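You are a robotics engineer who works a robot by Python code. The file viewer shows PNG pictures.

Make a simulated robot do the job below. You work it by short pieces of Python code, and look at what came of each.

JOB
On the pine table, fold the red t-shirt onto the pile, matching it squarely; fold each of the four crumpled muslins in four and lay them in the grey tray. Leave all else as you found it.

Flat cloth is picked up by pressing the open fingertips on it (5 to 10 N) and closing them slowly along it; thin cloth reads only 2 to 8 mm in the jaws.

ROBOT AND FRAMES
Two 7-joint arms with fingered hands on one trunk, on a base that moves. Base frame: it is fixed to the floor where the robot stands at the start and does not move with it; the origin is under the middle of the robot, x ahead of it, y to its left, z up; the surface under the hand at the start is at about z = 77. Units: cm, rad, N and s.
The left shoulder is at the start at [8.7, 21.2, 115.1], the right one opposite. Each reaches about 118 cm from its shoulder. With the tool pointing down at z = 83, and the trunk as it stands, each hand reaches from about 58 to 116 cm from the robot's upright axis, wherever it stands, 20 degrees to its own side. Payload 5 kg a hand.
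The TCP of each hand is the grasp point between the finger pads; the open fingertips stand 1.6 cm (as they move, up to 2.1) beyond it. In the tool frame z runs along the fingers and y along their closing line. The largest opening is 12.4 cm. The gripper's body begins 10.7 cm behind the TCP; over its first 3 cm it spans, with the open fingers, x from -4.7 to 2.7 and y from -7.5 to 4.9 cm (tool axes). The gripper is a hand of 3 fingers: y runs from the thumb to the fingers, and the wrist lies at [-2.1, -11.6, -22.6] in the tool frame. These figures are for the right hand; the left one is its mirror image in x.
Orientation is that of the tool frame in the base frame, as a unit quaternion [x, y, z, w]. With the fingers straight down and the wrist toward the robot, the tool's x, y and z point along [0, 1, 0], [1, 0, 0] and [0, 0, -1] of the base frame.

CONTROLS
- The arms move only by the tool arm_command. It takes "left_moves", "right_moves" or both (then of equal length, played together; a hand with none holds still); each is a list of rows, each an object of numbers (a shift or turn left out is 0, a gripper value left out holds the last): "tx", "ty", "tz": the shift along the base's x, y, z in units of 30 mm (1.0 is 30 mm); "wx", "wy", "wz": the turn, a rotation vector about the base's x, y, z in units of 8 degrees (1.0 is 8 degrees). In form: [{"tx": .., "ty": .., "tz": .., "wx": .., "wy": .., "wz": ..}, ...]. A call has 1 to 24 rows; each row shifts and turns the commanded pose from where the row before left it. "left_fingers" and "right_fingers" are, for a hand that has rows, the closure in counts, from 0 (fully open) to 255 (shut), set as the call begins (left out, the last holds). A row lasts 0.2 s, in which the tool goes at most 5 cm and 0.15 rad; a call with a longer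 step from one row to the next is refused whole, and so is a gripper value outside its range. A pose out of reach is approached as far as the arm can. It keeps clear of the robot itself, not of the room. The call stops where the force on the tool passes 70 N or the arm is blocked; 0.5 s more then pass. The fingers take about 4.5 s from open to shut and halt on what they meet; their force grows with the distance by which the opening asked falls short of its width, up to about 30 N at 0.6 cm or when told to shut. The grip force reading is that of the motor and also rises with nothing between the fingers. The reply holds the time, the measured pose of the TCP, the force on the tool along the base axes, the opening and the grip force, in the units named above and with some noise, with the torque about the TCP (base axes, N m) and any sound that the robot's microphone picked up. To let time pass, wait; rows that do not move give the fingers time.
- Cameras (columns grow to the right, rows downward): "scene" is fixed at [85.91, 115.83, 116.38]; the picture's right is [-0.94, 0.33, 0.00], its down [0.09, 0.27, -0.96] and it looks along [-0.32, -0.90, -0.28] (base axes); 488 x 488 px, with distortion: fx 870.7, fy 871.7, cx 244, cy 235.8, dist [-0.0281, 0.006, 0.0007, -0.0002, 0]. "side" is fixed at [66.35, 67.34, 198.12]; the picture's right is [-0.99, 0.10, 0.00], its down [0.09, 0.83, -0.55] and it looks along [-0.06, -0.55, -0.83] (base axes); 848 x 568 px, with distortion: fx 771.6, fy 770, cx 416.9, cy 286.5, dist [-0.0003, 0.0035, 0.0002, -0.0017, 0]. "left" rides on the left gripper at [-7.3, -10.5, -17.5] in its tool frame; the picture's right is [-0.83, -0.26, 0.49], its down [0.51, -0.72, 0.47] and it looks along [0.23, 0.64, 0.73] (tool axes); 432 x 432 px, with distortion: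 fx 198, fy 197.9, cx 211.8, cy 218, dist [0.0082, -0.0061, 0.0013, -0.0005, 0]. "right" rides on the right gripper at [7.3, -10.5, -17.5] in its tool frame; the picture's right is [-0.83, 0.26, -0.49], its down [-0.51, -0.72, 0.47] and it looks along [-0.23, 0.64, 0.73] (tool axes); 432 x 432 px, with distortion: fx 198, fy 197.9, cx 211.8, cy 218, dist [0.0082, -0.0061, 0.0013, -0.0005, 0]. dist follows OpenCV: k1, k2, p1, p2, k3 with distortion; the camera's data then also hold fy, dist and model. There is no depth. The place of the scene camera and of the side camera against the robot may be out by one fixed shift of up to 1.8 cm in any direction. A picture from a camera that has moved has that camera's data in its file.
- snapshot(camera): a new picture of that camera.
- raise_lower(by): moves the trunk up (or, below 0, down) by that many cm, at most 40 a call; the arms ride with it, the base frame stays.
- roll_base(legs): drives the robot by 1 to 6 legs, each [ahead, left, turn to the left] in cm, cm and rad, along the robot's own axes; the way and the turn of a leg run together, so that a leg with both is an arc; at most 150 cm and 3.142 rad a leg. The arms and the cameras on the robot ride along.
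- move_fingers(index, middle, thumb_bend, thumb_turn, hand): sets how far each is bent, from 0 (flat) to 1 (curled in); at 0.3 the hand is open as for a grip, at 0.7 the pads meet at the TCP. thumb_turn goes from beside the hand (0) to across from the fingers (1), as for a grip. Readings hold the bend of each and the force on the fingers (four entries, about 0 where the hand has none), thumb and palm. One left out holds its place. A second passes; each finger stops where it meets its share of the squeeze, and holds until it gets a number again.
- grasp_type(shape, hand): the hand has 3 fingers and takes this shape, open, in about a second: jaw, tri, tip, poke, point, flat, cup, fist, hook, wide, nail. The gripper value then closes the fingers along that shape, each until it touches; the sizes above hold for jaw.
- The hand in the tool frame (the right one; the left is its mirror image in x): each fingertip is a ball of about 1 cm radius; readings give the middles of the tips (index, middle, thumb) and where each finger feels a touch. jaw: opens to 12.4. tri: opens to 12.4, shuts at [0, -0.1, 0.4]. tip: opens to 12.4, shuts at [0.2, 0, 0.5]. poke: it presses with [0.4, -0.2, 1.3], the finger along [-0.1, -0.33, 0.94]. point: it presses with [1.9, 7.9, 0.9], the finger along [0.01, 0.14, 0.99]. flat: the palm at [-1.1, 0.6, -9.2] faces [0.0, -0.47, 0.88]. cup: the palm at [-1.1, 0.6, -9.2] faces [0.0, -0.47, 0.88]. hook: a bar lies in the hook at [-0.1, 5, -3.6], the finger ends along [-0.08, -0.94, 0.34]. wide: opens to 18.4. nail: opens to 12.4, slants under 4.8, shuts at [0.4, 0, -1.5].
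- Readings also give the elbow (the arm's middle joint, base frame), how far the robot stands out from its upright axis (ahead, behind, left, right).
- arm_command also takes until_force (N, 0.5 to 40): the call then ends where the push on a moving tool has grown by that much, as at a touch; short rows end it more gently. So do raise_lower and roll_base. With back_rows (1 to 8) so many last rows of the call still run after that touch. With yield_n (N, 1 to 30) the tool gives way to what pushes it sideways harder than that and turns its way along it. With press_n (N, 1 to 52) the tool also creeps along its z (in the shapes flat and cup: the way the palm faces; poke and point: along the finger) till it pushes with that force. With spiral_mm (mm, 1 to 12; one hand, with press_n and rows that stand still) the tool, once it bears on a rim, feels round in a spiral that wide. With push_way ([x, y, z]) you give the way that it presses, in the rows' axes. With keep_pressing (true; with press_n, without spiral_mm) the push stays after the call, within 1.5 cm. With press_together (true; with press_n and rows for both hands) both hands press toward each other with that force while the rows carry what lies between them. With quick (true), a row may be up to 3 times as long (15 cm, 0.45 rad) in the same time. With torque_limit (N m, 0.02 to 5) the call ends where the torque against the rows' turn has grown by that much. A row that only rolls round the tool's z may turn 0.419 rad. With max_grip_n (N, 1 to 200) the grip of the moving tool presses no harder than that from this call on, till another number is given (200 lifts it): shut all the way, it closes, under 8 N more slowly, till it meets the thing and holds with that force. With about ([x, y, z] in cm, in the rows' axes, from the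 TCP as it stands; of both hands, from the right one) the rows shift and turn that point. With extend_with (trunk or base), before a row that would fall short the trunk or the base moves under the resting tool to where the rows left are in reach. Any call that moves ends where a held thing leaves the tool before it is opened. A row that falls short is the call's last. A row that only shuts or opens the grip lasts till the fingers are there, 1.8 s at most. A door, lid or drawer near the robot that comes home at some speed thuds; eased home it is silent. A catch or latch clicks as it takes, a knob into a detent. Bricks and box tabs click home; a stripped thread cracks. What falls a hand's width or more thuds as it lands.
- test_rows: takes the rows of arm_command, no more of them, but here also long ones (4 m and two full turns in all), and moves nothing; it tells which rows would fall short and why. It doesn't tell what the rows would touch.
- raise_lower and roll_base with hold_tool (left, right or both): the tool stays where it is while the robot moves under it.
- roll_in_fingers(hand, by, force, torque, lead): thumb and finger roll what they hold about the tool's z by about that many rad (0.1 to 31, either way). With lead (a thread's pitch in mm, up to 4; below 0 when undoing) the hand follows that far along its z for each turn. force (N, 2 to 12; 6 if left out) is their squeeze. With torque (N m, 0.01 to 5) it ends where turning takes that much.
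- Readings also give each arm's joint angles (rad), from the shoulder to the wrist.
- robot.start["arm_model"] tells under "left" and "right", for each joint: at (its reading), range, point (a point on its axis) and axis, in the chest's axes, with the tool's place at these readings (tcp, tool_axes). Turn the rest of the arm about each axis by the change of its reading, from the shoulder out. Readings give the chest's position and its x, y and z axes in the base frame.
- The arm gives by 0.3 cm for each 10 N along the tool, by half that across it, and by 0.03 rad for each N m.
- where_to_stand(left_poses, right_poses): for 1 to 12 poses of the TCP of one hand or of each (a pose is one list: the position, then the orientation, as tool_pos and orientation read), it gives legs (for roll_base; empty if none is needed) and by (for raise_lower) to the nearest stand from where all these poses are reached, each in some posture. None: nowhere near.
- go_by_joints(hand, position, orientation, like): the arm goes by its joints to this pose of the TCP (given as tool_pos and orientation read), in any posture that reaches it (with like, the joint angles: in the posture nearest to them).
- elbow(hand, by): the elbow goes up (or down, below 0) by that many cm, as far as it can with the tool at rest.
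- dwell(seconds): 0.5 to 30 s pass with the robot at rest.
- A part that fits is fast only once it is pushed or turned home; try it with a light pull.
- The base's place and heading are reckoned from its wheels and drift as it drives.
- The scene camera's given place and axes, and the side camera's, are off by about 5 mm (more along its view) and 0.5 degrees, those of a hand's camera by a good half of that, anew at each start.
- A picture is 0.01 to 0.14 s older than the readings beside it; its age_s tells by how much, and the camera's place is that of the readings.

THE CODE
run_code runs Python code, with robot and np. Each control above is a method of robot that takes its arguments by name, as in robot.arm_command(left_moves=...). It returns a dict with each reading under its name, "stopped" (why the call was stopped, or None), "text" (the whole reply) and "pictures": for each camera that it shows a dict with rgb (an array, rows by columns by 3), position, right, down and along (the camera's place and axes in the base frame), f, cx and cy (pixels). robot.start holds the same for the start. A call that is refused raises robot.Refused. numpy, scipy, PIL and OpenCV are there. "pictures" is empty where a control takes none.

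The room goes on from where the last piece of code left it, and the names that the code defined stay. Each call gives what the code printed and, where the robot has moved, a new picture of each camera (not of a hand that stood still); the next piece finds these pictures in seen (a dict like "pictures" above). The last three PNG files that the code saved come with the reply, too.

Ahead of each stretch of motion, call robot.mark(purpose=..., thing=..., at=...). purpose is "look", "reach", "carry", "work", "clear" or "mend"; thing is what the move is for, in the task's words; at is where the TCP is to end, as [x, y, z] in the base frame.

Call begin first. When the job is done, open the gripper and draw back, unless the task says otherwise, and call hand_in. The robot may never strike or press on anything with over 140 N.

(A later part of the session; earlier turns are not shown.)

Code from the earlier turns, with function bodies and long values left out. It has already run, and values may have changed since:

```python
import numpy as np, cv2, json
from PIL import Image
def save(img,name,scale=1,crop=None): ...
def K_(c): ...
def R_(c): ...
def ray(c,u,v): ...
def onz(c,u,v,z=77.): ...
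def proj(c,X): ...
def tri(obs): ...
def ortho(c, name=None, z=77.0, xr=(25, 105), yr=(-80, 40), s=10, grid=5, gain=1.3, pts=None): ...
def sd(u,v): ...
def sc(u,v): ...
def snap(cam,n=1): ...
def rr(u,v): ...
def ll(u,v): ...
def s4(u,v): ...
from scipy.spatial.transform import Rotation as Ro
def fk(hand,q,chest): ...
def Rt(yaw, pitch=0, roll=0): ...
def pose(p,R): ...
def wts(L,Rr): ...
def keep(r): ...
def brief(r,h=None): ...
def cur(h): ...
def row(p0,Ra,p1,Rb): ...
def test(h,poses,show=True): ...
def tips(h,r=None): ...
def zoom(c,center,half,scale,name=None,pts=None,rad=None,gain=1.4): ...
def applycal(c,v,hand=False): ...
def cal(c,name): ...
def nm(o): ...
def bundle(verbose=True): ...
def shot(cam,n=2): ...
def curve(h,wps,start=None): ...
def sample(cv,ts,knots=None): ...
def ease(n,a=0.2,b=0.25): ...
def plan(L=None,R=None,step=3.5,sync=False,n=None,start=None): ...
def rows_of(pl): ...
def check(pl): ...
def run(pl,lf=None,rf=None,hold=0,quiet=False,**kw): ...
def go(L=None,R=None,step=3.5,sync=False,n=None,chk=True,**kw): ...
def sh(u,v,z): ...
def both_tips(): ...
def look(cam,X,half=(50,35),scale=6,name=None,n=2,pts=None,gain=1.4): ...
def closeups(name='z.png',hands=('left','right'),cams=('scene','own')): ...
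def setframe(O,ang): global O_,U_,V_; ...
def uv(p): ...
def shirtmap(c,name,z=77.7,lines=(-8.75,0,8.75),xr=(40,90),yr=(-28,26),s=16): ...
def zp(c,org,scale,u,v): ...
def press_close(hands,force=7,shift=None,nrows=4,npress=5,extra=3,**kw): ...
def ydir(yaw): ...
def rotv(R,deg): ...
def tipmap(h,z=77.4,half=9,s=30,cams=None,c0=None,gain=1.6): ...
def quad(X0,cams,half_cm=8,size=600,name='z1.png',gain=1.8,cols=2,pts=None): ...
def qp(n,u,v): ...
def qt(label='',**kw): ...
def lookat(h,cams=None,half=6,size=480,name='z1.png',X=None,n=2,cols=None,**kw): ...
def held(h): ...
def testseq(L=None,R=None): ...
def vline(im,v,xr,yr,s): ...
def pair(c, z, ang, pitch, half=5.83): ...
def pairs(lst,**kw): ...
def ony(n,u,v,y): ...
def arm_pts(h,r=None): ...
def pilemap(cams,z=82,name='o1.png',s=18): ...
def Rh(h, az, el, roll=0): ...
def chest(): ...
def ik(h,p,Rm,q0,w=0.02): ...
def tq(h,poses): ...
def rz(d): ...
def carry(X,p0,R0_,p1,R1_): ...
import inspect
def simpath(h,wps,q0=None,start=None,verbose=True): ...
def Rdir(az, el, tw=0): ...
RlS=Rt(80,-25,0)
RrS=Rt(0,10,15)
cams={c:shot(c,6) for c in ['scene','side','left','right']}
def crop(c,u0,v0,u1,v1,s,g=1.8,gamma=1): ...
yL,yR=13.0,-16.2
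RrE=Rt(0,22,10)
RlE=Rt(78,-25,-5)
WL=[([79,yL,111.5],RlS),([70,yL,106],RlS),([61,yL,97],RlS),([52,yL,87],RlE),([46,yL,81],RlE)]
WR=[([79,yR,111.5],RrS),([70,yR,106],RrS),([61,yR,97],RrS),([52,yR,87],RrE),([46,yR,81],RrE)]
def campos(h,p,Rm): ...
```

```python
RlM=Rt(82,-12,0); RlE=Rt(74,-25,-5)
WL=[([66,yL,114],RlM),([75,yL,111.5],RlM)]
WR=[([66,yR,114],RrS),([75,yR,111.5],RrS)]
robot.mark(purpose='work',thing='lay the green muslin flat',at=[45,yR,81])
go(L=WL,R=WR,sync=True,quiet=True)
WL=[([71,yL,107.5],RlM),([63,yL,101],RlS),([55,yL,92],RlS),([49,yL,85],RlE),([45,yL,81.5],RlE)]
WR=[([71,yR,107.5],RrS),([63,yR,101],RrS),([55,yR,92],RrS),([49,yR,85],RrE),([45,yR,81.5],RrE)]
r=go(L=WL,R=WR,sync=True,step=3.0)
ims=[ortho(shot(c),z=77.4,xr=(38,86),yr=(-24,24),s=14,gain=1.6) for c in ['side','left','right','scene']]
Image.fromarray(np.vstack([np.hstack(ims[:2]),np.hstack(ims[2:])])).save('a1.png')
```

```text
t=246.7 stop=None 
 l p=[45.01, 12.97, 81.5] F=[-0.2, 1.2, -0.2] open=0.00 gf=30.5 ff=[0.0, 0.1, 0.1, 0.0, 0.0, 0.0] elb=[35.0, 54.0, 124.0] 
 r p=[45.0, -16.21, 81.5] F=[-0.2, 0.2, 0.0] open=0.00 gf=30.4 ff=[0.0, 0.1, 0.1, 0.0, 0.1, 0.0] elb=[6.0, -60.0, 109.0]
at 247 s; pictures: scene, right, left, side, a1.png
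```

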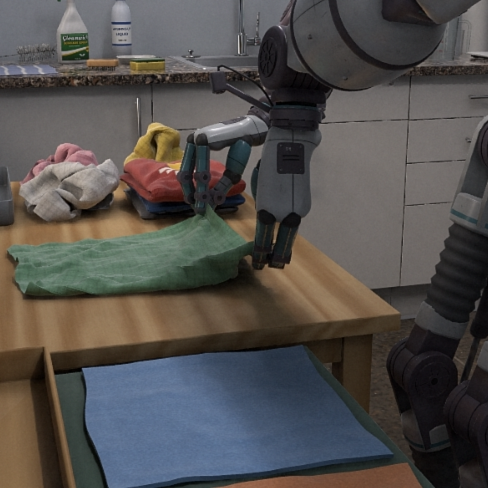

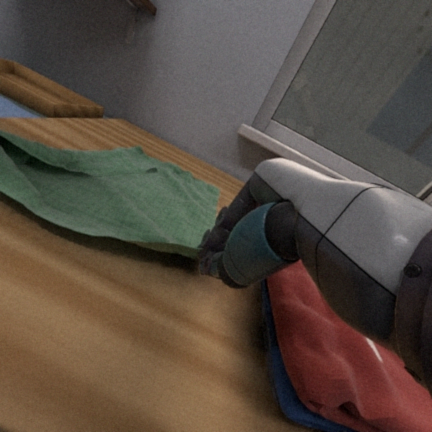

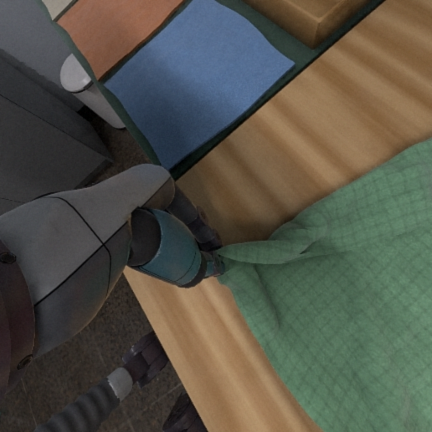

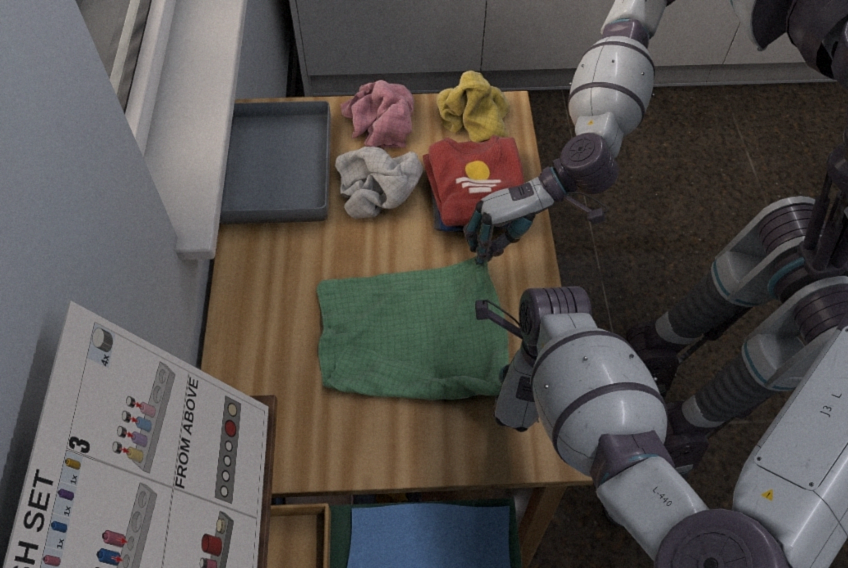

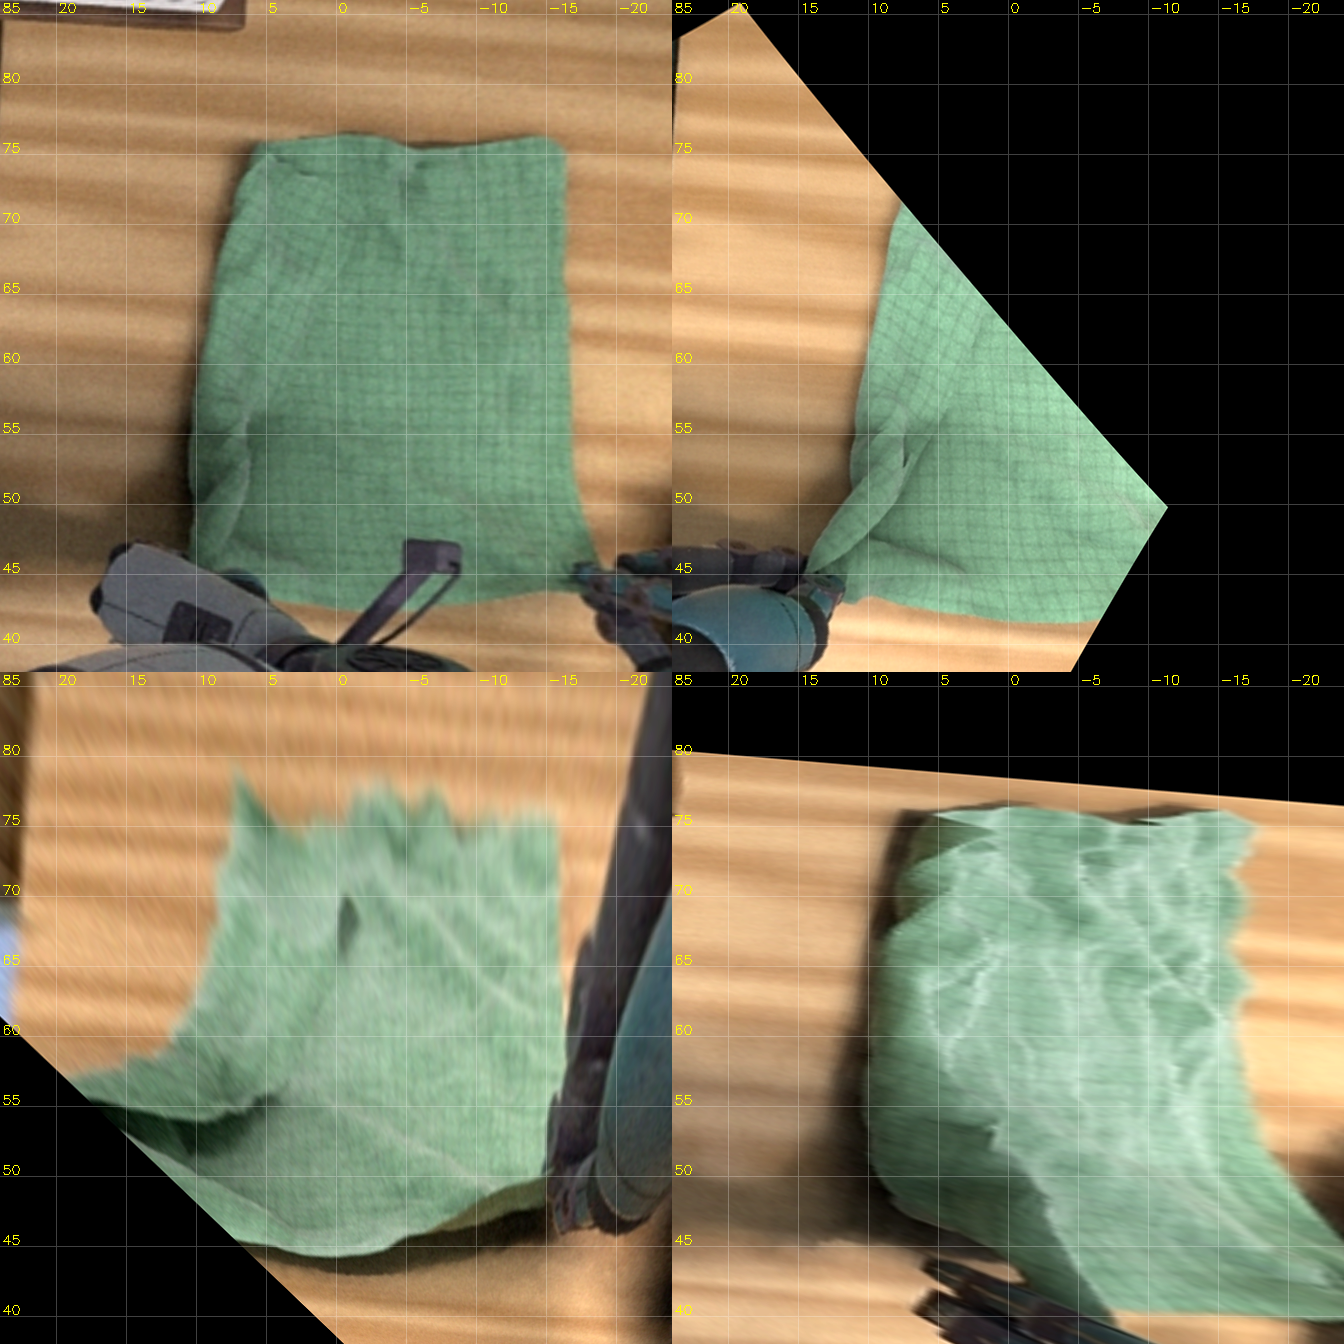

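```python
p0,Rl_now=cur('left')
def rotpath(Ra,Rb): return np.degrees(Ro.from_matrix(Rb@Ra.T).magnitude())
for az,el,rol in [(-90,-45,180),(-90,-30,180),(-80,-35,180),(-70,-35,180),(-90,-45,160),(-90,-45,200),(-90,-30,200),(-75,-30,200),(-90,-20,180),(-70,-20,180)]:
    Rl=Rh('left',az,el,rol)
    Rmid=Ro.from_rotvec(0.5*Ro.from_matrix(Rl@Rl_now.T).as_rotvec()).as_matrix()@Rl_now
    w=[([56,14,100],Rmid),([58,15,113],Rl),([66,15,103],Rl)]
    print((az,el,rol),'turn %.0f'%rotpath(Rl_now,Rl),'y',np.round(Rl[:,1],2), tq('left',w)); simpath('left',w)
```

```text
(-90, -45, 180) turn 105 y [-1. -0.  0.] left hand would fall short: row 2, 3 (row 2: joint 5, 7 at its end (1 is at the shoulder); short by 2.5 cm and 0.192 rad; another posture of the arm reaches the last pose; with extend_with the robot looks for a place from which th
l [ 56.  14. 100.] e=0.00 q [ 1.83  0.78 -1.92  1.8   1.97 -1.48  2.99] elb [ 39.  52. 137.] wr [ 64.  18. 124.]
l [ 58.  15. 113.] e=5.72 q [ 2.24  0.73 -2.44  1.63  2.85 -1.41  2.99] elb [ 36.  51. 150.] wr [ 70.  31. 129.]
l [ 66.  15. 103.] e=4.65 q [ 1.97  0.6  -2.33  1.29  2.85 -1.49  2.99] elb [ 43.  46. 142.] wr [ 78.  30. 120.]
(-90, -30, 180) turn 108 y [-1. -0.  0.] left hand would fall short: row 2, 3 (row 2: joint 5, 7 at its end (1 is at the shoulder); short by 1.3 cm and 0.087 rad; another posture of the arm reaches the last pose; with extend_with the robot looks for a place from which th
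l [ 56.  14. 100.] e=0.00 q [ 1.59  0.83 -1.61  1.76  1.93 -1.61  2.9 ] elb [ 36.  54. 130.] wr [ 65.  21. 123.]
l [ 58.  15. 113.] e=3.40 q [ 2.    0.87 -2.15  1.59  2.85 -1.48  2.99] elb [ 35.  56. 142.] wr [ 69.  34. 125.]
l [ 66.  15. 103.] e=2.15 q [ 1.78  0.7  -2.05  1.24  2.85 -1.57  2.98] elb [ 41.  50. 135.] wr [ 78.  33. 116.]
(-80, -35, 180) turn 114 y [-0.98 -0.17  0.  ] left hand would fall short: row 2, 3 (row 2: joint 5, 7 at its end (1 is at the shoulder); short by 3.0 cm and 0.227 rad; another posture of the arm reaches the last pose; with extend_with the robot looks for a place from which th
l [ 56.  14. 100.] e=0.00 q [ 1.63  0.86 -1.67  1.79  1.94 -1.53  2.99] elb [ 36.  55. 131.] wr [ 64.  22. 123.]
l [ 58.  15. 113.] e=6.74 q [ 2.09  0.93 -2.26  1.69  2.85 -1.3   2.99] elb [ 32.  58. 144.] wr [ 66.  36. 125.]
l [ 66.  15. 103.] e=5.61 q [ 1.83  0.77 -2.12  1.36  2.85 -1.39  2.99] elb [ 39.  52. 137.] wr [ 74.  35. 117.]
(-70, -35, 180) turn 122 y [-0.94 -0.34  0.  ] left hand would fall short: row 2, 3 (row 2: joint 5, 7 at its end (1 is at the shoulder); short by 4.2 cm and 0.332 rad; another posture of the arm reaches the last pose; with extend_with the robot looks for a place from which th
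l [ 56.  14. 100.] e=0.00 q [ 1.81  0.86 -1.91  1.82  2.05 -1.35  2.99] elb [ 36.  55. 136.] wr [ 63.  23. 123.]
l [ 58.  15. 113.] e=9.08 q [ 2.08  1.03 -2.25  1.79  2.85 -1.12  2.99] elb [ 29.  61. 142.] wr [ 62.  38. 124.]
l [ 66.  15. 103.] e=8.01 q [ 1.8   0.86 -2.08  1.47  2.85 -1.21  2.99] elb [ 36.  55. 135.] wr [ 71.  37. 115.]
(-90, -45, 160) turn 125 y [-0.94 -0.24  0.24] left hand would fall short: row 2, 3 (row 2: joint 5, 7 at its end (1 is at the shoulder); short by 6.1 cm and 0.506 rad; another posture of the arm reaches the last pose; with extend_with the robot looks for a place from which th
l [ 56.  14. 100.] e=0.00 q [ 1.97  0.7  -2.14  1.73  2.2  -1.4   2.99] elb [ 40.  50. 142.] wr [ 66.  19. 123.]
l [ 58.  15. 113.] e=14.49 q [ 2.11  0.83 -2.35  1.58  2.85 -1.45  2.99] elb [ 35.  55. 145.] wr [ 69.  36. 124.]
l [ 66.  15. 103.] e=13.42 q [ 1.81  0.65 -2.19  1.18  2.85 -1.59  2.99] elb [ 42.  48. 136.] wr [ 79.  35. 115.]
(-90, -45, 200) turn 86 y [-0.94  0.24 -0.24] OK
l [ 56.  14. 100.] e=0.00 q [ 1.63  0.83 -1.64  1.87  1.75 -1.6   2.96] elb [ 37.  54. 131.] wr [ 61.  18. 125.]
l [ 58.  15. 113.] e=0.00 q [ 2.29  0.71 -2.4   1.69  2.72 -1.37  2.99] elb [ 36.  51. 153.] wr [ 68.  27. 133.]
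l [ 66.  15. 103.] e=0.00 q [ 2.06  0.58 -2.38  1.39  2.72 -1.39  2.85] elb [ 43.  45. 145.] wr [ 76.  27. 123.]
(-90, -30, 200) turn 89 y [-0.94  0.17 -0.3 ] OK
l [ 56.  14. 100.] e=0.00 q [ 1.61  0.86 -1.62  1.84  1.83 -1.55  2.82] elb [ 35.  55. 130.] wr [ 63.  21. 124.]
l [ 58.  15. 113.] e=0.00 q [ 1.93  0.92 -1.94  1.67  2.61 -1.46  2.99] elb [ 34.  57. 140.] wr [ 68.  32. 129.]
l [ 66.  15. 103.] e=0.00 q [ 1.77  0.74 -1.95  1.34  2.6  -1.51  2.82] elb [ 40.  51. 135.] wr [ 76.  32. 119.]
(-75, -30, 200) turn 100 y [-0.95 -0.08 -0.3 ] OK
l [ 56.  14. 100.] e=0.00 q [ 1.59  0.91 -1.61  1.87  1.83 -1.47  2.92] elb [ 34.  57. 130.] wr [ 61.  22. 123.]
l [ 58.  15. 113.] e=0.00 q [ 2.2   0.94 -2.3   1.8   2.8  -1.16  2.99] elb [ 31.  58. 147.] wr [ 64.  34. 129.]
l [ 66.  15. 103.] e=0.00 q [ 1.97  0.78 -2.26  1.49  2.84 -1.2   2.83] elb [ 38.  53. 141.] wr [ 72.  34. 119.]
(-90, -20, 180) turn 110 y [-1. -0.  0.] left hand would fall short: row 2 (row 2: joint 5, 7 at its end (1 is at the shoulder); short by 0.7 cm and 0.052 rad; another posture of the arm reaches the last pose; with extend_with the robot looks for a place from which the r
l [ 56.  14. 100.] e=0.00 q [ 1.57  0.84 -1.61  1.72  1.99 -1.6   2.79] elb [ 36.  54. 129.] wr [ 66.  23. 122.]
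l [ 58.  15. 113.] e=2.08 q [ 1.79  0.93 -1.89  1.56  2.85 -1.53  2.99] elb [ 33.  58. 135.] wr [ 70.  36. 122.]
l [ 66.  15. 103.] e=0.74 q [ 1.63  0.73 -1.86  1.19  2.85 -1.65  2.92] elb [ 40.  50. 130.] wr [ 78.  35. 113.]
(-70, -20, 180) turn 124 y [-0.94 -0.34  0.  ] left hand would fall short: row 2, 3 (row 2: joint 5, 7 at its end (1 is at the shoulder); short by 2.3 cm and 0.192 rad; another posture of the arm reaches the last pose; with extend_with the robot looks for a place from which th
l [ 56.  14. 100.] e=0.00 q [ 1.54  0.92 -1.58  1.79  2.01 -1.46  2.89] elb [ 33.  57. 129.] wr [ 64.  26. 121.]
l [ 58.  15. 113.] e=5.27 q [ 1.7   1.12 -1.83  1.77  2.85 -1.16  2.99] elb [ 26.  63. 134.] wr [ 61.  39. 120.]
l [ 66.  15. 103.] e=4.09 q [ 1.54  0.92 -1.74  1.44  2.85 -1.27  2.99] elb [ 33.  57. 128.] wr [ 70.  39. 112.]
at 247 s; pictures: scene, side
```

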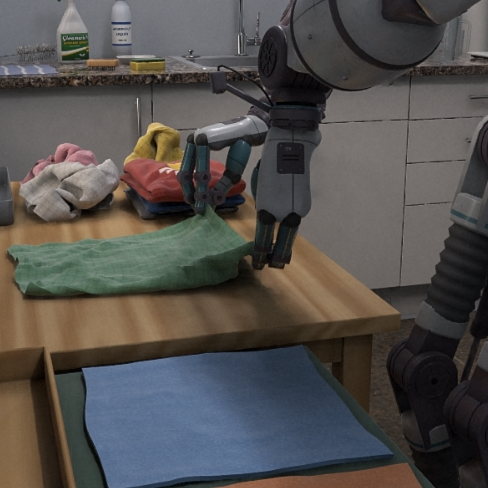

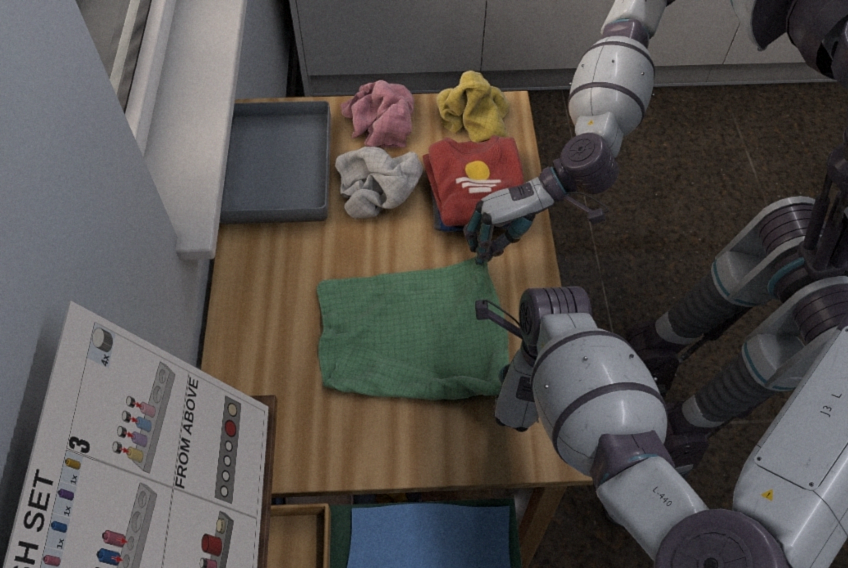

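```python
def mid(Ra,Rb,t=0.5): return Ro.from_rotvec(t*Ro.from_matrix(Rb@Ra.T).as_rotvec()).as_matrix()@Ra
for az,el,rol in [(-100,-35,190),(-105,-35,180),(-110,-35,180),(-110,-45,180),(-110,-25,180),(-120,-40,180),(-100,-20,180)]:
    Rl=Rh('left',az,el,rol)
    w=[([46,13,97],mid(Rl_now,Rl)),([46,13,113],Rl),([55,13,106],Rl),([64,13,96],mid(Rl,RlS))]
    dD=Rl@np.array([-np.sin(np.radians(67)),0,np.cos(np.radians(67))]); dB=Rl@np.array([np.sin(np.radians(23)),0,np.cos(np.radians(23))])
    print((az,el,rol),'D',np.round(dD,2),'B',np.round(dB,2), tq('left',w)[:140]); simpath('left',w)
print(tq('right',[([46,-16.2,97],RrS),([46,-16.2,113],RrS)])); simpath('right',[([46,-16.2,97],RrS),([46,-16.2,113],RrS)])
for Rr in [Rt(0,0,15),Rt(0,0,25),Rt(15,0,30),Rt(0,-10,20)]: print(tq('right',[([46,-16.2,97],Rr),([46,-16.2,113],Rr)]))
```

```text
(-100, -35, 190) D [ 0.19  0.17 -0.97] B [-0.24 -0.95 -0.21] OK
l [46. 13. 97.] e=0.00 q [ 1.59  0.9  -1.7   2.04  1.78 -1.53  2.99] elb [ 34.  56. 130.] wr [ 54.  18. 121.]
l [ 46.  13. 113.] e=0.00 q [ 2.24  0.87 -2.35  1.93  2.76 -1.36  2.99] elb [ 33.  56. 149.] wr [ 60.  27. 129.]
l [ 55.  13. 106.] e=0.00 q [ 2.07  0.72 -2.32  1.63  2.77 -1.42  2.86] elb [ 39.  51. 145.] wr [ 69.  27. 122.]
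l [64. 13. 96.] e=0.00 q [ 2.02  0.49 -2.36  1.48  2.31 -1.3   2.51] elb [ 45.  41. 144.] wr [ 73.  18. 119.]
(-105, -35, 180) D [ 0.05  0.2  -0.98] B [-0.25 -0.94 -0.21] OK
l [46. 13. 97.] e=0.00 q [ 1.67  0.86 -1.81  2.    1.87 -1.52  2.99] elb [ 36.  55. 132.] wr [ 55.  17. 120.]
l [ 46.  13. 113.] e=0.71 q [ 2.23  0.81 -2.39  1.87  2.85 -1.44  2.99] elb [ 34.  54. 149.] wr [ 62.  27. 127.]
l [ 55.  13. 106.] e=0.00 q [ 2.04  0.68 -2.33  1.56  2.85 -1.53  2.91] elb [ 40.  49. 144.] wr [ 71.  27. 121.]
l [64. 13. 96.] e=0.00 q [ 2.    0.46 -2.36  1.42  2.35 -1.37  2.52] elb [ 46.  40. 144.] wr [ 74.  17. 119.]
(-110, -35, 180) D [ 0.07  0.2  -0.98] B [-0.33 -0.92 -0.21] OK
l [46. 13. 97.] e=0.00 q [ 1.57  0.85 -1.67  1.99  1.81 -1.62  2.99] elb [ 35.  55. 129.] wr [ 56.  16. 120.]
l [ 46.  13. 113.] e=0.00 q [ 2.2   0.78 -2.35  1.84  2.83 -1.5   2.99] elb [ 36.  53. 149.] wr [ 63.  25. 128.]
l [ 55.  13. 106.] e=0.00 q [ 2.03  0.64 -2.33  1.53  2.83 -1.59  2.87] elb [ 41.  48. 144.] wr [ 72.  25. 121.]
l [64. 13. 96.] e=0.00 q [ 2.    0.44 -2.36  1.42  2.33 -1.39  2.49] elb [ 46.  39. 144.] wr [ 75.  16. 119.]
(-110, -45, 180) D [ 0.13  0.35 -0.93] B [-0.32 -0.87 -0.37] OK
l [46. 13. 97.] e=2.85 q [ 1.06  0.79 -1.05  2.    1.54 -2.    2.99] elb [ 31.  53. 114.] wr [ 56.  17. 120.]
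l [ 46.  13. 113.] e=0.38 q [ 2.37  0.65 -2.54  1.88  2.85 -1.42  2.99] elb [ 36.  48. 156.] wr [ 62.  23. 130.]
l [ 55.  13. 106.] e=0.00 q [ 2.17  0.53 -2.5   1.58  2.85 -1.49  2.9 ] elb [ 42.  44. 150.] wr [ 71.  23. 123.]
l [64. 13. 96.] e=0.00 q [ 2.09  0.36 -2.51  1.46  2.4  -1.28  2.52] elb [ 46.  36. 148.] wr [ 73.  15. 120.]
(-110, -25, 180) D [ 0.01  0.03 -1.  ] B [-0.34 -0.94 -0.03] OK
l [46. 13. 97.] e=0.00 q [ 1.56  0.86 -1.68  1.96  1.88 -1.6   2.89] elb [ 35.  55. 129.] wr [ 57.  18. 119.]
l [ 46.  13. 113.] e=0.00 q [ 1.98  0.89 -2.1   1.8   2.81 -1.59  2.99] elb [ 34.  56. 141.] wr [ 64.  27. 124.]
l [ 55.  13. 106.] e=0.00 q [ 1.84  0.72 -2.1   1.47  2.79 -1.7   2.86] elb [ 40.  50. 137.] wr [ 73.  27. 117.]
l [64. 13. 96.] e=0.00 q [ 1.87  0.52 -2.14  1.36  2.23 -1.53  2.48] elb [ 45.  42. 138.] wr [ 76.  18. 118.]
(-120, -40, 180) D [ 0.15  0.25 -0.96] B [-0.48 -0.83 -0.29] OK
l [46. 13. 97.] e=0.00 q [ 1.6   0.82 -1.7   2.    1.77 -1.66  2.99] elb [ 37.  54. 130.] wr [ 55.  14. 121.]
l [ 46.  13. 113.] e=0.00 q [ 2.2   0.71 -2.32  1.82  2.73 -1.6   2.99] elb [ 38.  50. 150.] wr [ 64.  21. 129.]
l [ 55.  13. 106.] e=0.00 q [ 2.03  0.57 -2.31  1.5   2.71 -1.67  2.86] elb [ 43.  45. 145.] wr [ 73.  21. 122.]
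l [64. 13. 96.] e=0.00 q [ 1.99  0.43 -2.33  1.43  2.23 -1.43  2.51] elb [ 46.  39. 143.] wr [ 74.  14. 119.]
(-100, -20, 180) D [-0.01 -0.05 -1.  ] B [-0.17 -0.98  0.05] OK
l [46. 13. 97.] e=0.00 q [ 1.54  0.9  -1.66  1.96  1.92 -1.54  2.87] elb [ 34.  57. 128.] wr [ 57.  20. 119.]
l [ 46.  13. 113.] e=0.32 q [ 1.91  0.99 -2.05  1.85  2.85 -1.48  2.99] elb [ 31.  60. 139.] wr [ 61.  31. 123.]
l [ 55.  13. 106.] e=0.00 q [ 1.78  0.82 -2.02  1.52  2.85 -1.59  2.89] elb [ 37.  54. 135.] wr [ 70.  31. 116.]
l [64. 13. 96.] e=0.00 q [ 1.83  0.57 -2.09  1.37  2.26 -1.51  2.49] elb [ 44.  44. 137.] wr [ 76.  20. 117.]
right hand would fall short: row 1, 2 (row 1: joint 4 at its end (1 is at the shoulder); short by 0.6 cm and 0.0 rad; the last pose is in reach with the trunk moved by -35.0 cm; with extend_with the robot looks for a place from wh
r [ 46.  -16.2  97. ] e=0.50 q [ 1.64  1.19 -2.1   2.5   0.08 -1.03  1.9 ] elb [ 22. -65. 132.] wr [ 31. -24. 116.]
r [ 46.  -16.2 113. ] e=5.46 q [ 2.55  1.09 -2.56  2.5   0.71 -0.79  1.79] elb [ 21. -63. 151.] wr [ 38. -26. 133.]
right hand would fall short: row 2 (row 2: joint 4 at its end (1 is at the shoulder); short by 12.6 cm and 0.0 rad; the last pose is in reach with the trunk moved by -30.0 cm; with extend_with the robot looks for a place from whic
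right hand would fall short: row 2 (row 2: joint 4 at its end (1 is at the shoulder); short by 9.7 cm and 0.0 rad; the last pose is in reach with the trunk moved by -30.0 cm; with extend_with the robot looks for a place from which
OK
OK
at 247 s; pictures: scene, side
```

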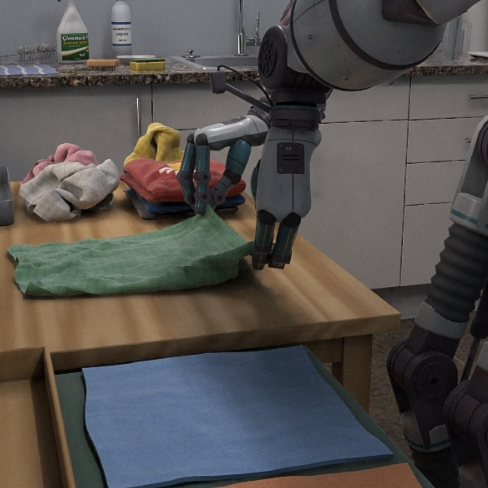

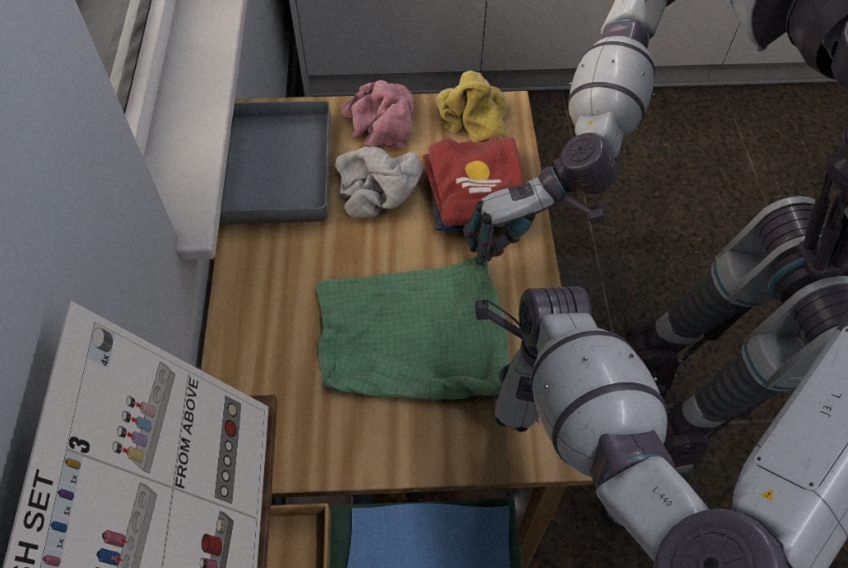

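```python
RlH=Rh('left',-103,-35,186); RrH=Rt(0,-6,20)
WL=[([50,yL,97],mid(Rl_now,RlH)),([48,yL,113],RlH)]
WR=[([50,yR,97],mid(cur('right')[1],RrH)),([48,yR-0.5,113],RrH)]
robot.mark(purpose='mend',thing='open the flap of the green muslin',at=[48,yL,113])
r=go(L=WL,R=WR,sync=True,hold=3)
print(r['left_joint angles'],r['right_joint angles'])
quad(np.array([49,-1,96.]),{c:shot(c,2) for c in ['scene','side','left','right']},half_cm=24,size=560,name='a1.png')
```

```text
t=250.2 stop=None 
 l p=[48.0, 13.02, 112.97] F=[-0.1, 0.7, 0.0] open=0.00 gf=29.5 ff=[0.0, 0.0, 0.0, 0.0, 0.1, 0.0] elb=[34.0, 55.0, 147.0] 
 r p=[48.01, -16.7, 113.05] F=[-0.3, 0.0, 0.0] open=0.00 gf=29.4 ff=[0.0, 0.0, 0.0, 0.0, 0.0, 0.0] elb=[19.0, -64.0, 123.0]
[2.176, 0.836, -2.288, 1.843, 2.779, -1.447, 3.007] [0.995, 1.171, -0.754, 2.478, 1.065, -1.353, 1.302]
at 252 s; pictures: scene, right, left, side, a1.png
```

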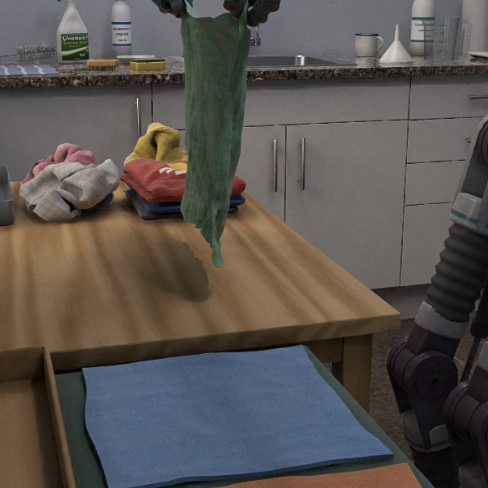

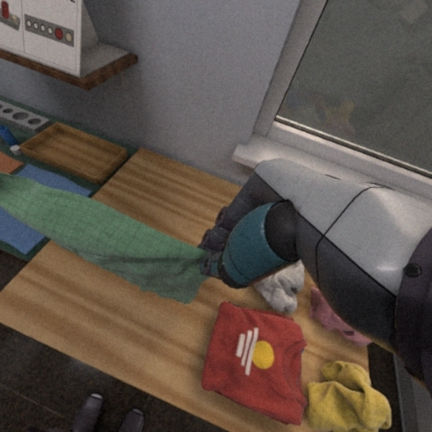

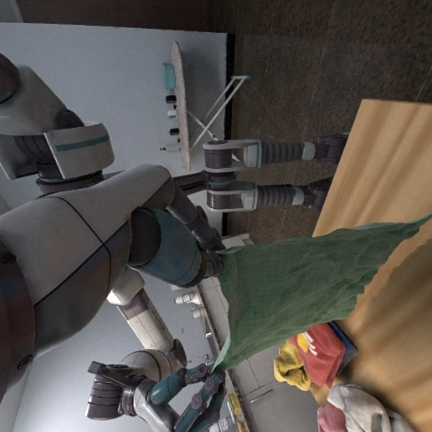

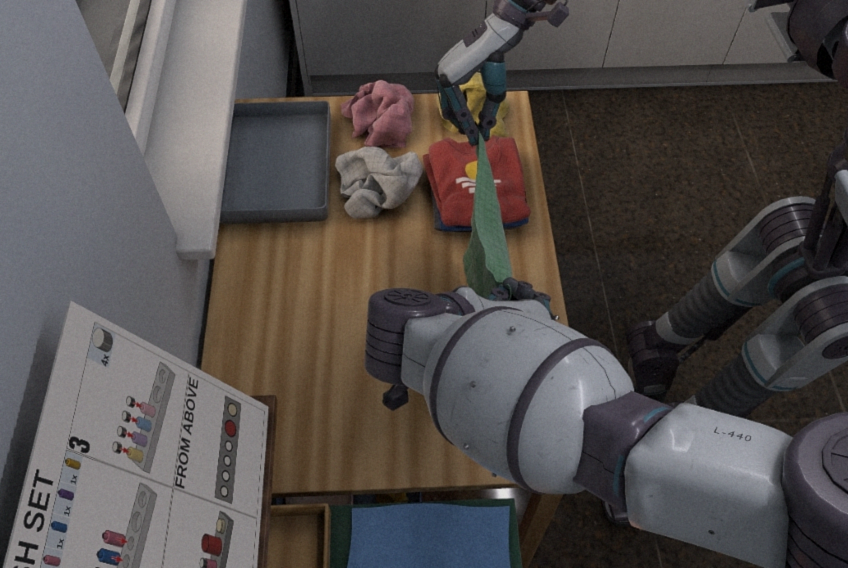

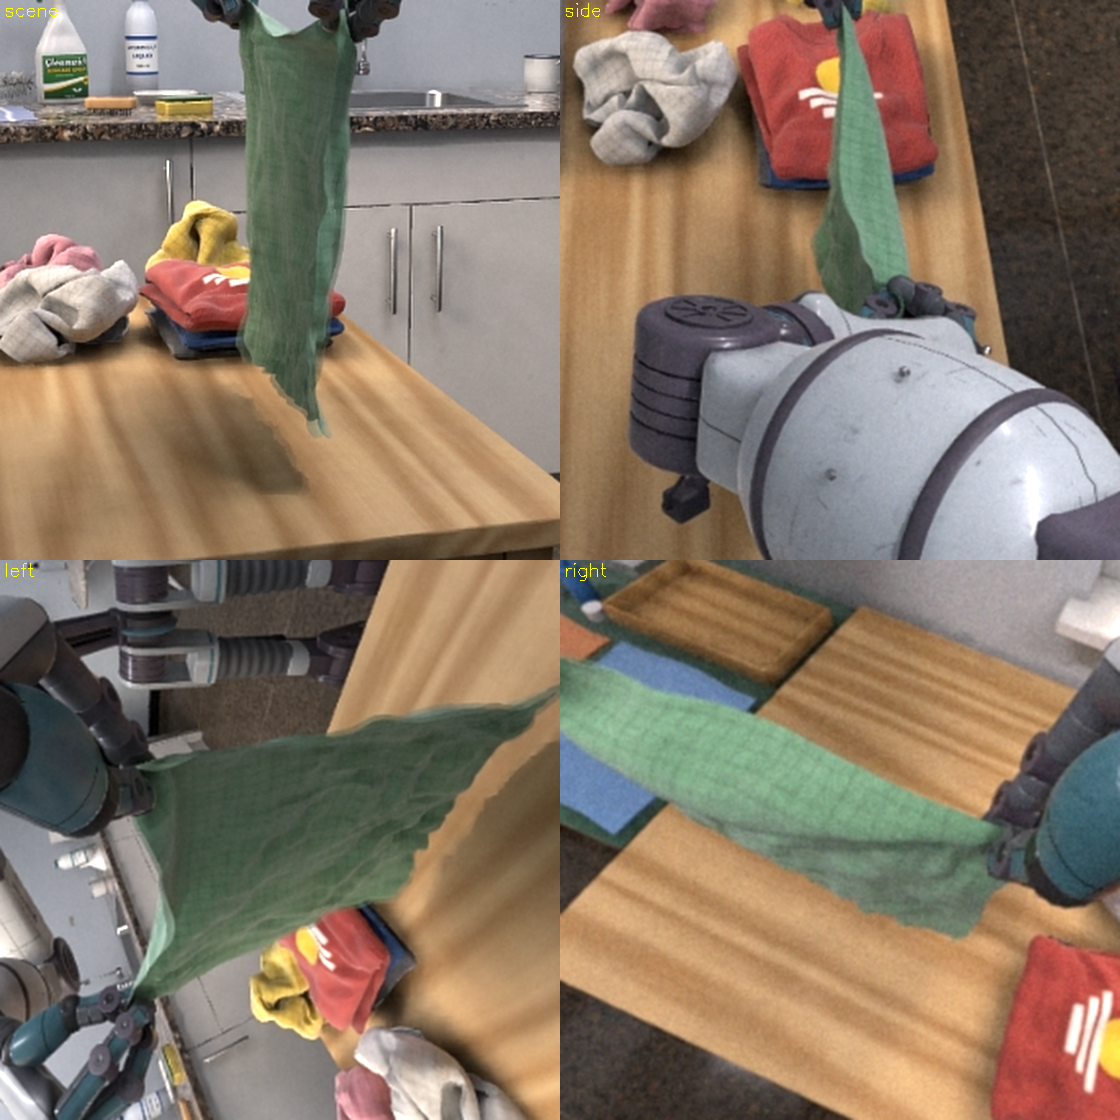

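```python
def handpts(h,p,Rm):
    s=1 if h=='right' else -1
    loc=[((7.3*s,-10.5,-17.5),3.0,'cam'),((-2.1*s,-11.6,-22.6),7.5,'wrist'),((-1*s,-6,-17),5,'base'),((-1*s,-1,-12),5,'body'),((-0.5*s,4,-8),3,'knuckle'),((0,-4.5,-6),2,'thumb')]
    return [(np.array(p)+Rm@np.array(q),r,n) for q,r,n in loc]
def boxd(X,lo,hi): return np.linalg.norm(np.maximum(0,np.maximum(np.array(lo)-X,X-np.array(hi))))
OBST={'shelf':([79.4,21.7,103],[110,90,150]),'sill':([90.3,-90,89.5],[110,-13,93.5]),'wall':([97.5,-90,70],[120,90,200]),'table':([28,-64,60],[97,26,77.1]),'pile':([34,-46,77],[52,-24,85.5])}
def clear(pl,skip=()):
    for h,(P,Rs) in pl.items():
        best={}
        for i,(p,Rm) in enumerate(zip(P,Rs)):
            for X,r,n in handpts(h,p,Rm):
                for o,(lo,hi) in OBST.items():
                    if o in skip: continue
                    d=boxd(X,lo,hi)-r
                    if o not in best or d<best[o][0]: best[o]=(round(float(d),1),n,i)
        print(h,{k:v for k,v in best.items() if v[0]<8})
yL,yR=12.2,-18.2
WL=[([48.5,yL+.4,109.8],RlH),([55,yL,107.5],RlH),([61.5,yL,101.5],mid(RlH,RlS,.2)),([67,yL,92.5],mid(RlH,RlS,.45))]
WR=[([48.5,yR+.5,109.8],RrH),([55,yR,107.5],RrH),([61.5,yR,101.5],RrH),([67,yR,92.5],Rt(0,0,15))]
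pl=plan(L=WL,R=WR,sync=True,step=2.6); print(check(pl),len(pl['left'][0])); clear(pl)
```

```text
True 18
left {'shelf': (-4.3, 'wrist', 12)}
right {}
at 256 s; pictures: scene, side
```

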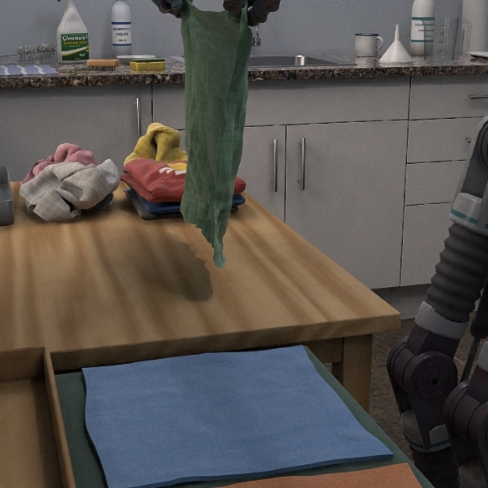

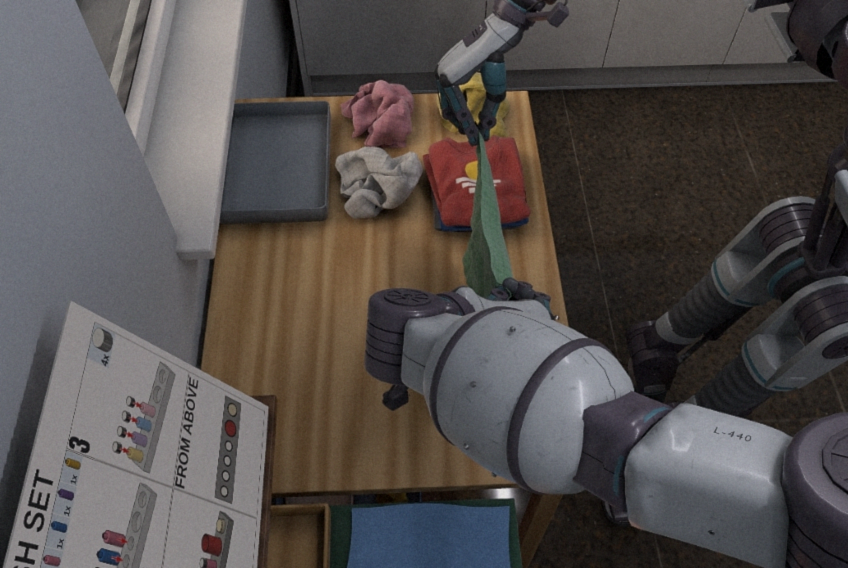

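```python
cs,cr=shot('side',2),shot('right',3)
Image.fromarray(np.hstack([crop(cr,0,0,160,120,5,1.6),crop(cs,40,290,300,440,4,1.4)])).save('a1.png')
```

```text
at 257 s; pictures: a1.png
```

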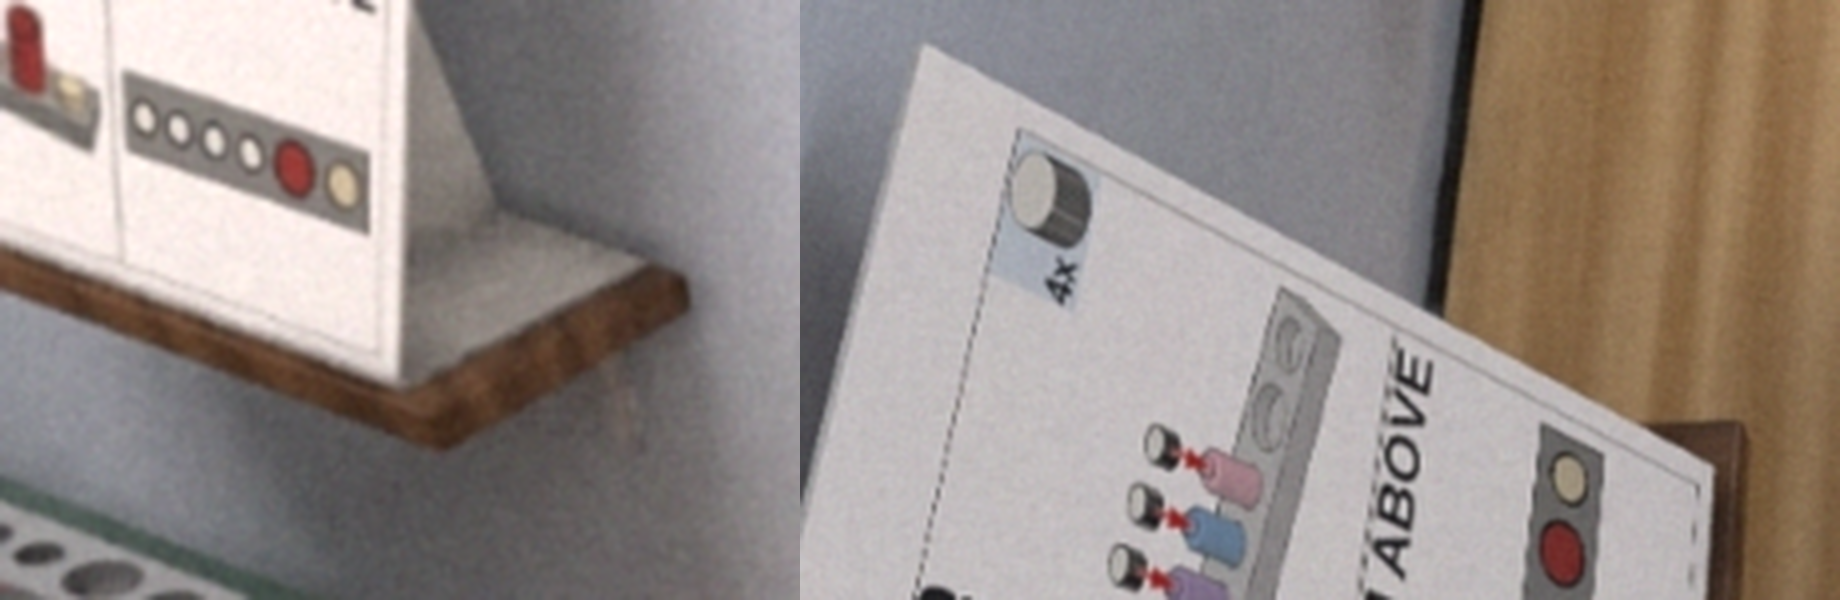

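```python
Pb,e=tri([(cr,401/5-.5,384/5-.5),(cs,40+(1714-800)/4-.5,290+467/4-.5)]); print('bottom',Pb,e)
print('shelf',tri([(cr,435/5-.5,420/5-.5),(cs,40+(1745-800)/4-.5,290+421/4-.5)]))
# top corner: side ray meets the plane of the edge seen by the right camera
n=np.cross(ray(cr,401/5-.5,384/5-.5),ray(cr,412/5-.5,0)); o=np.array(cs['position']); d=ray(cs,40+(924-800)/4-.5,290+43/4-.5)
Pt=o+d*((np.array(cr['position'])-o)@n)/(d@n); print('top',Pt)
def shelfd(X):
    d=boxd(X,[79.2,21.7,103],[110,90,107])
    for t in np.linspace(0,1,15):
        q=Pb+(Pt-Pb)*t; d=min(d,boxd(X,[q[0]-.5,q[1]-.5,q[2]-1.5],[110,90,q[2]+1.5]))
    return d
def clear(pl,skip=()):
    for h,(P,Rs) in pl.items():
        best={}
        for i,(p,Rm) in enumerate(zip(P,Rs)):
            for X,r,n in handpts(h,p,Rm):
                for o,(lo,hi) in OBST.items():
                    if o in skip: continue
                    d=(shelfd(X) if o=='shelf' else boxd(X,lo,hi))-r
                    if o not in best or d<best[o][0]: best[o]=(round(float(d),1),n,i)
        print(h,{k:v for k,v in best.items() if v[0]<8})
clear(pl)
yL,yR=11.2,-19.2
WL=[([46.5,yL+.6,110],RlH),([52.5,yL,107.5],RlH),([59,yL,101.5],mid(RlH,RlS,.3)),([65,yL,92.5],mid(RlH,RlS,.55))]
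WR=[([46.5,yR+.7,110],RrH),([52.5,yR,107.5],RrH),([59,yR,101.5],RrH),([65,yR,92.5],Rt(0,0,15))]
pl=plan(L=WL,R=WR,sync=True,step=2.6); print(check(pl),len(pl['left'][0])); clear(pl)
```

```text
bottom [ 80.25  23.37 108.19] [0.03 0.03]
shelf (array([ 79.42,  21.49, 107.52]), array([0.08, 0.08]))
top [ 95.35857608  22.28792556 133.8850468 ]
left {'shelf': (-2.2, 'cam', 11)}
right {}
True 21
left {'shelf': (2.1, 'cam', 14)}
right {}
at 257 s; pictures: scene, side
```

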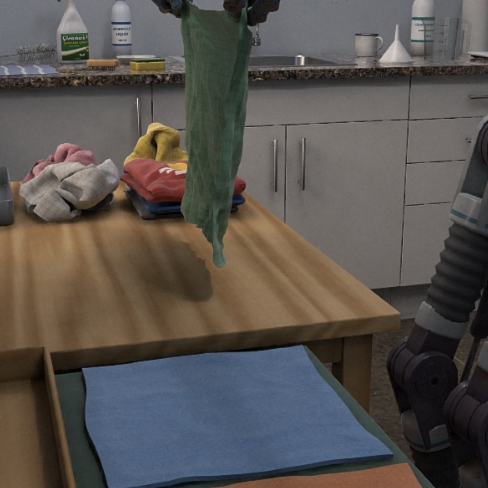

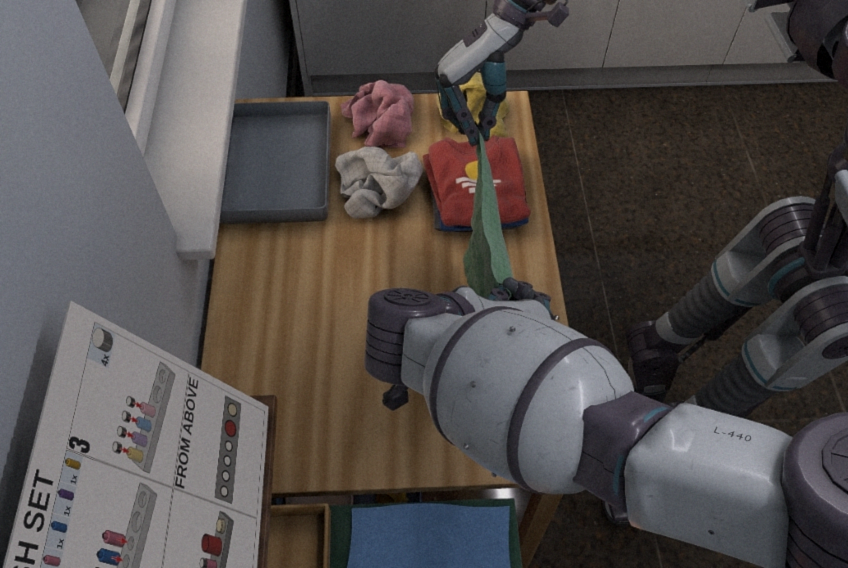

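```python
WL=[([46.5,yL+.6,110],RlH),([52.5,yL,107.5],mid(RlH,RlS,.08)),([59,yL,101.5],mid(RlH,RlS,.42)),([65,yL,92.5],mid(RlH,RlS,.6))]
pl=plan(L=WL,R=WR,sync=True,step=2.6); ok=check(pl); clear(pl)
robot.mark(purpose='work',thing='fold the green muslin in half',at=[65,yR,92.5])
if ok: r=run(pl)
def maps(xr,yr,s=14,z=77.4,cams=('side','left','right','scene'),name='a1.png',pts=None,gain=1.6,n=2):
    ims=[ortho(shot(c,n),z=z,xr=xr,yr=yr,s=s,gain=gain,pts=pts) for c in cams]
    if len(ims)==4: im=np.vstack([np.hstack(ims[:2]),np.hstack(ims[2:])])
    else: im=np.hstack(ims)
    Image.fromarray(im).save(name)
maps((40,74),(-26,20),s=16)
```

```text
left {'shelf': (4.4, 'cam', 19)}
right {}
t=261.5 stop=None 
 l p=[64.95, 11.24, 92.5] F=[0.2, 0.6, 0.0] open=0.00 gf=29.7 ff=[0.0, 0.1, 0.1, 0.0, 0.0, 0.0] elb=[46.0, 41.0, 139.0] 
 r p=[64.96, -19.17, 92.52] F=[-0.4, 0.2, 0.0] open=0.00 gf=30.5 ff=[0.0, 0.0, 0.0, 0.0, 0.0, 0.1] elb=[22.0, -58.0, 113.0]
at 262 s; pictures: scene, right, left, side, a1.png
```

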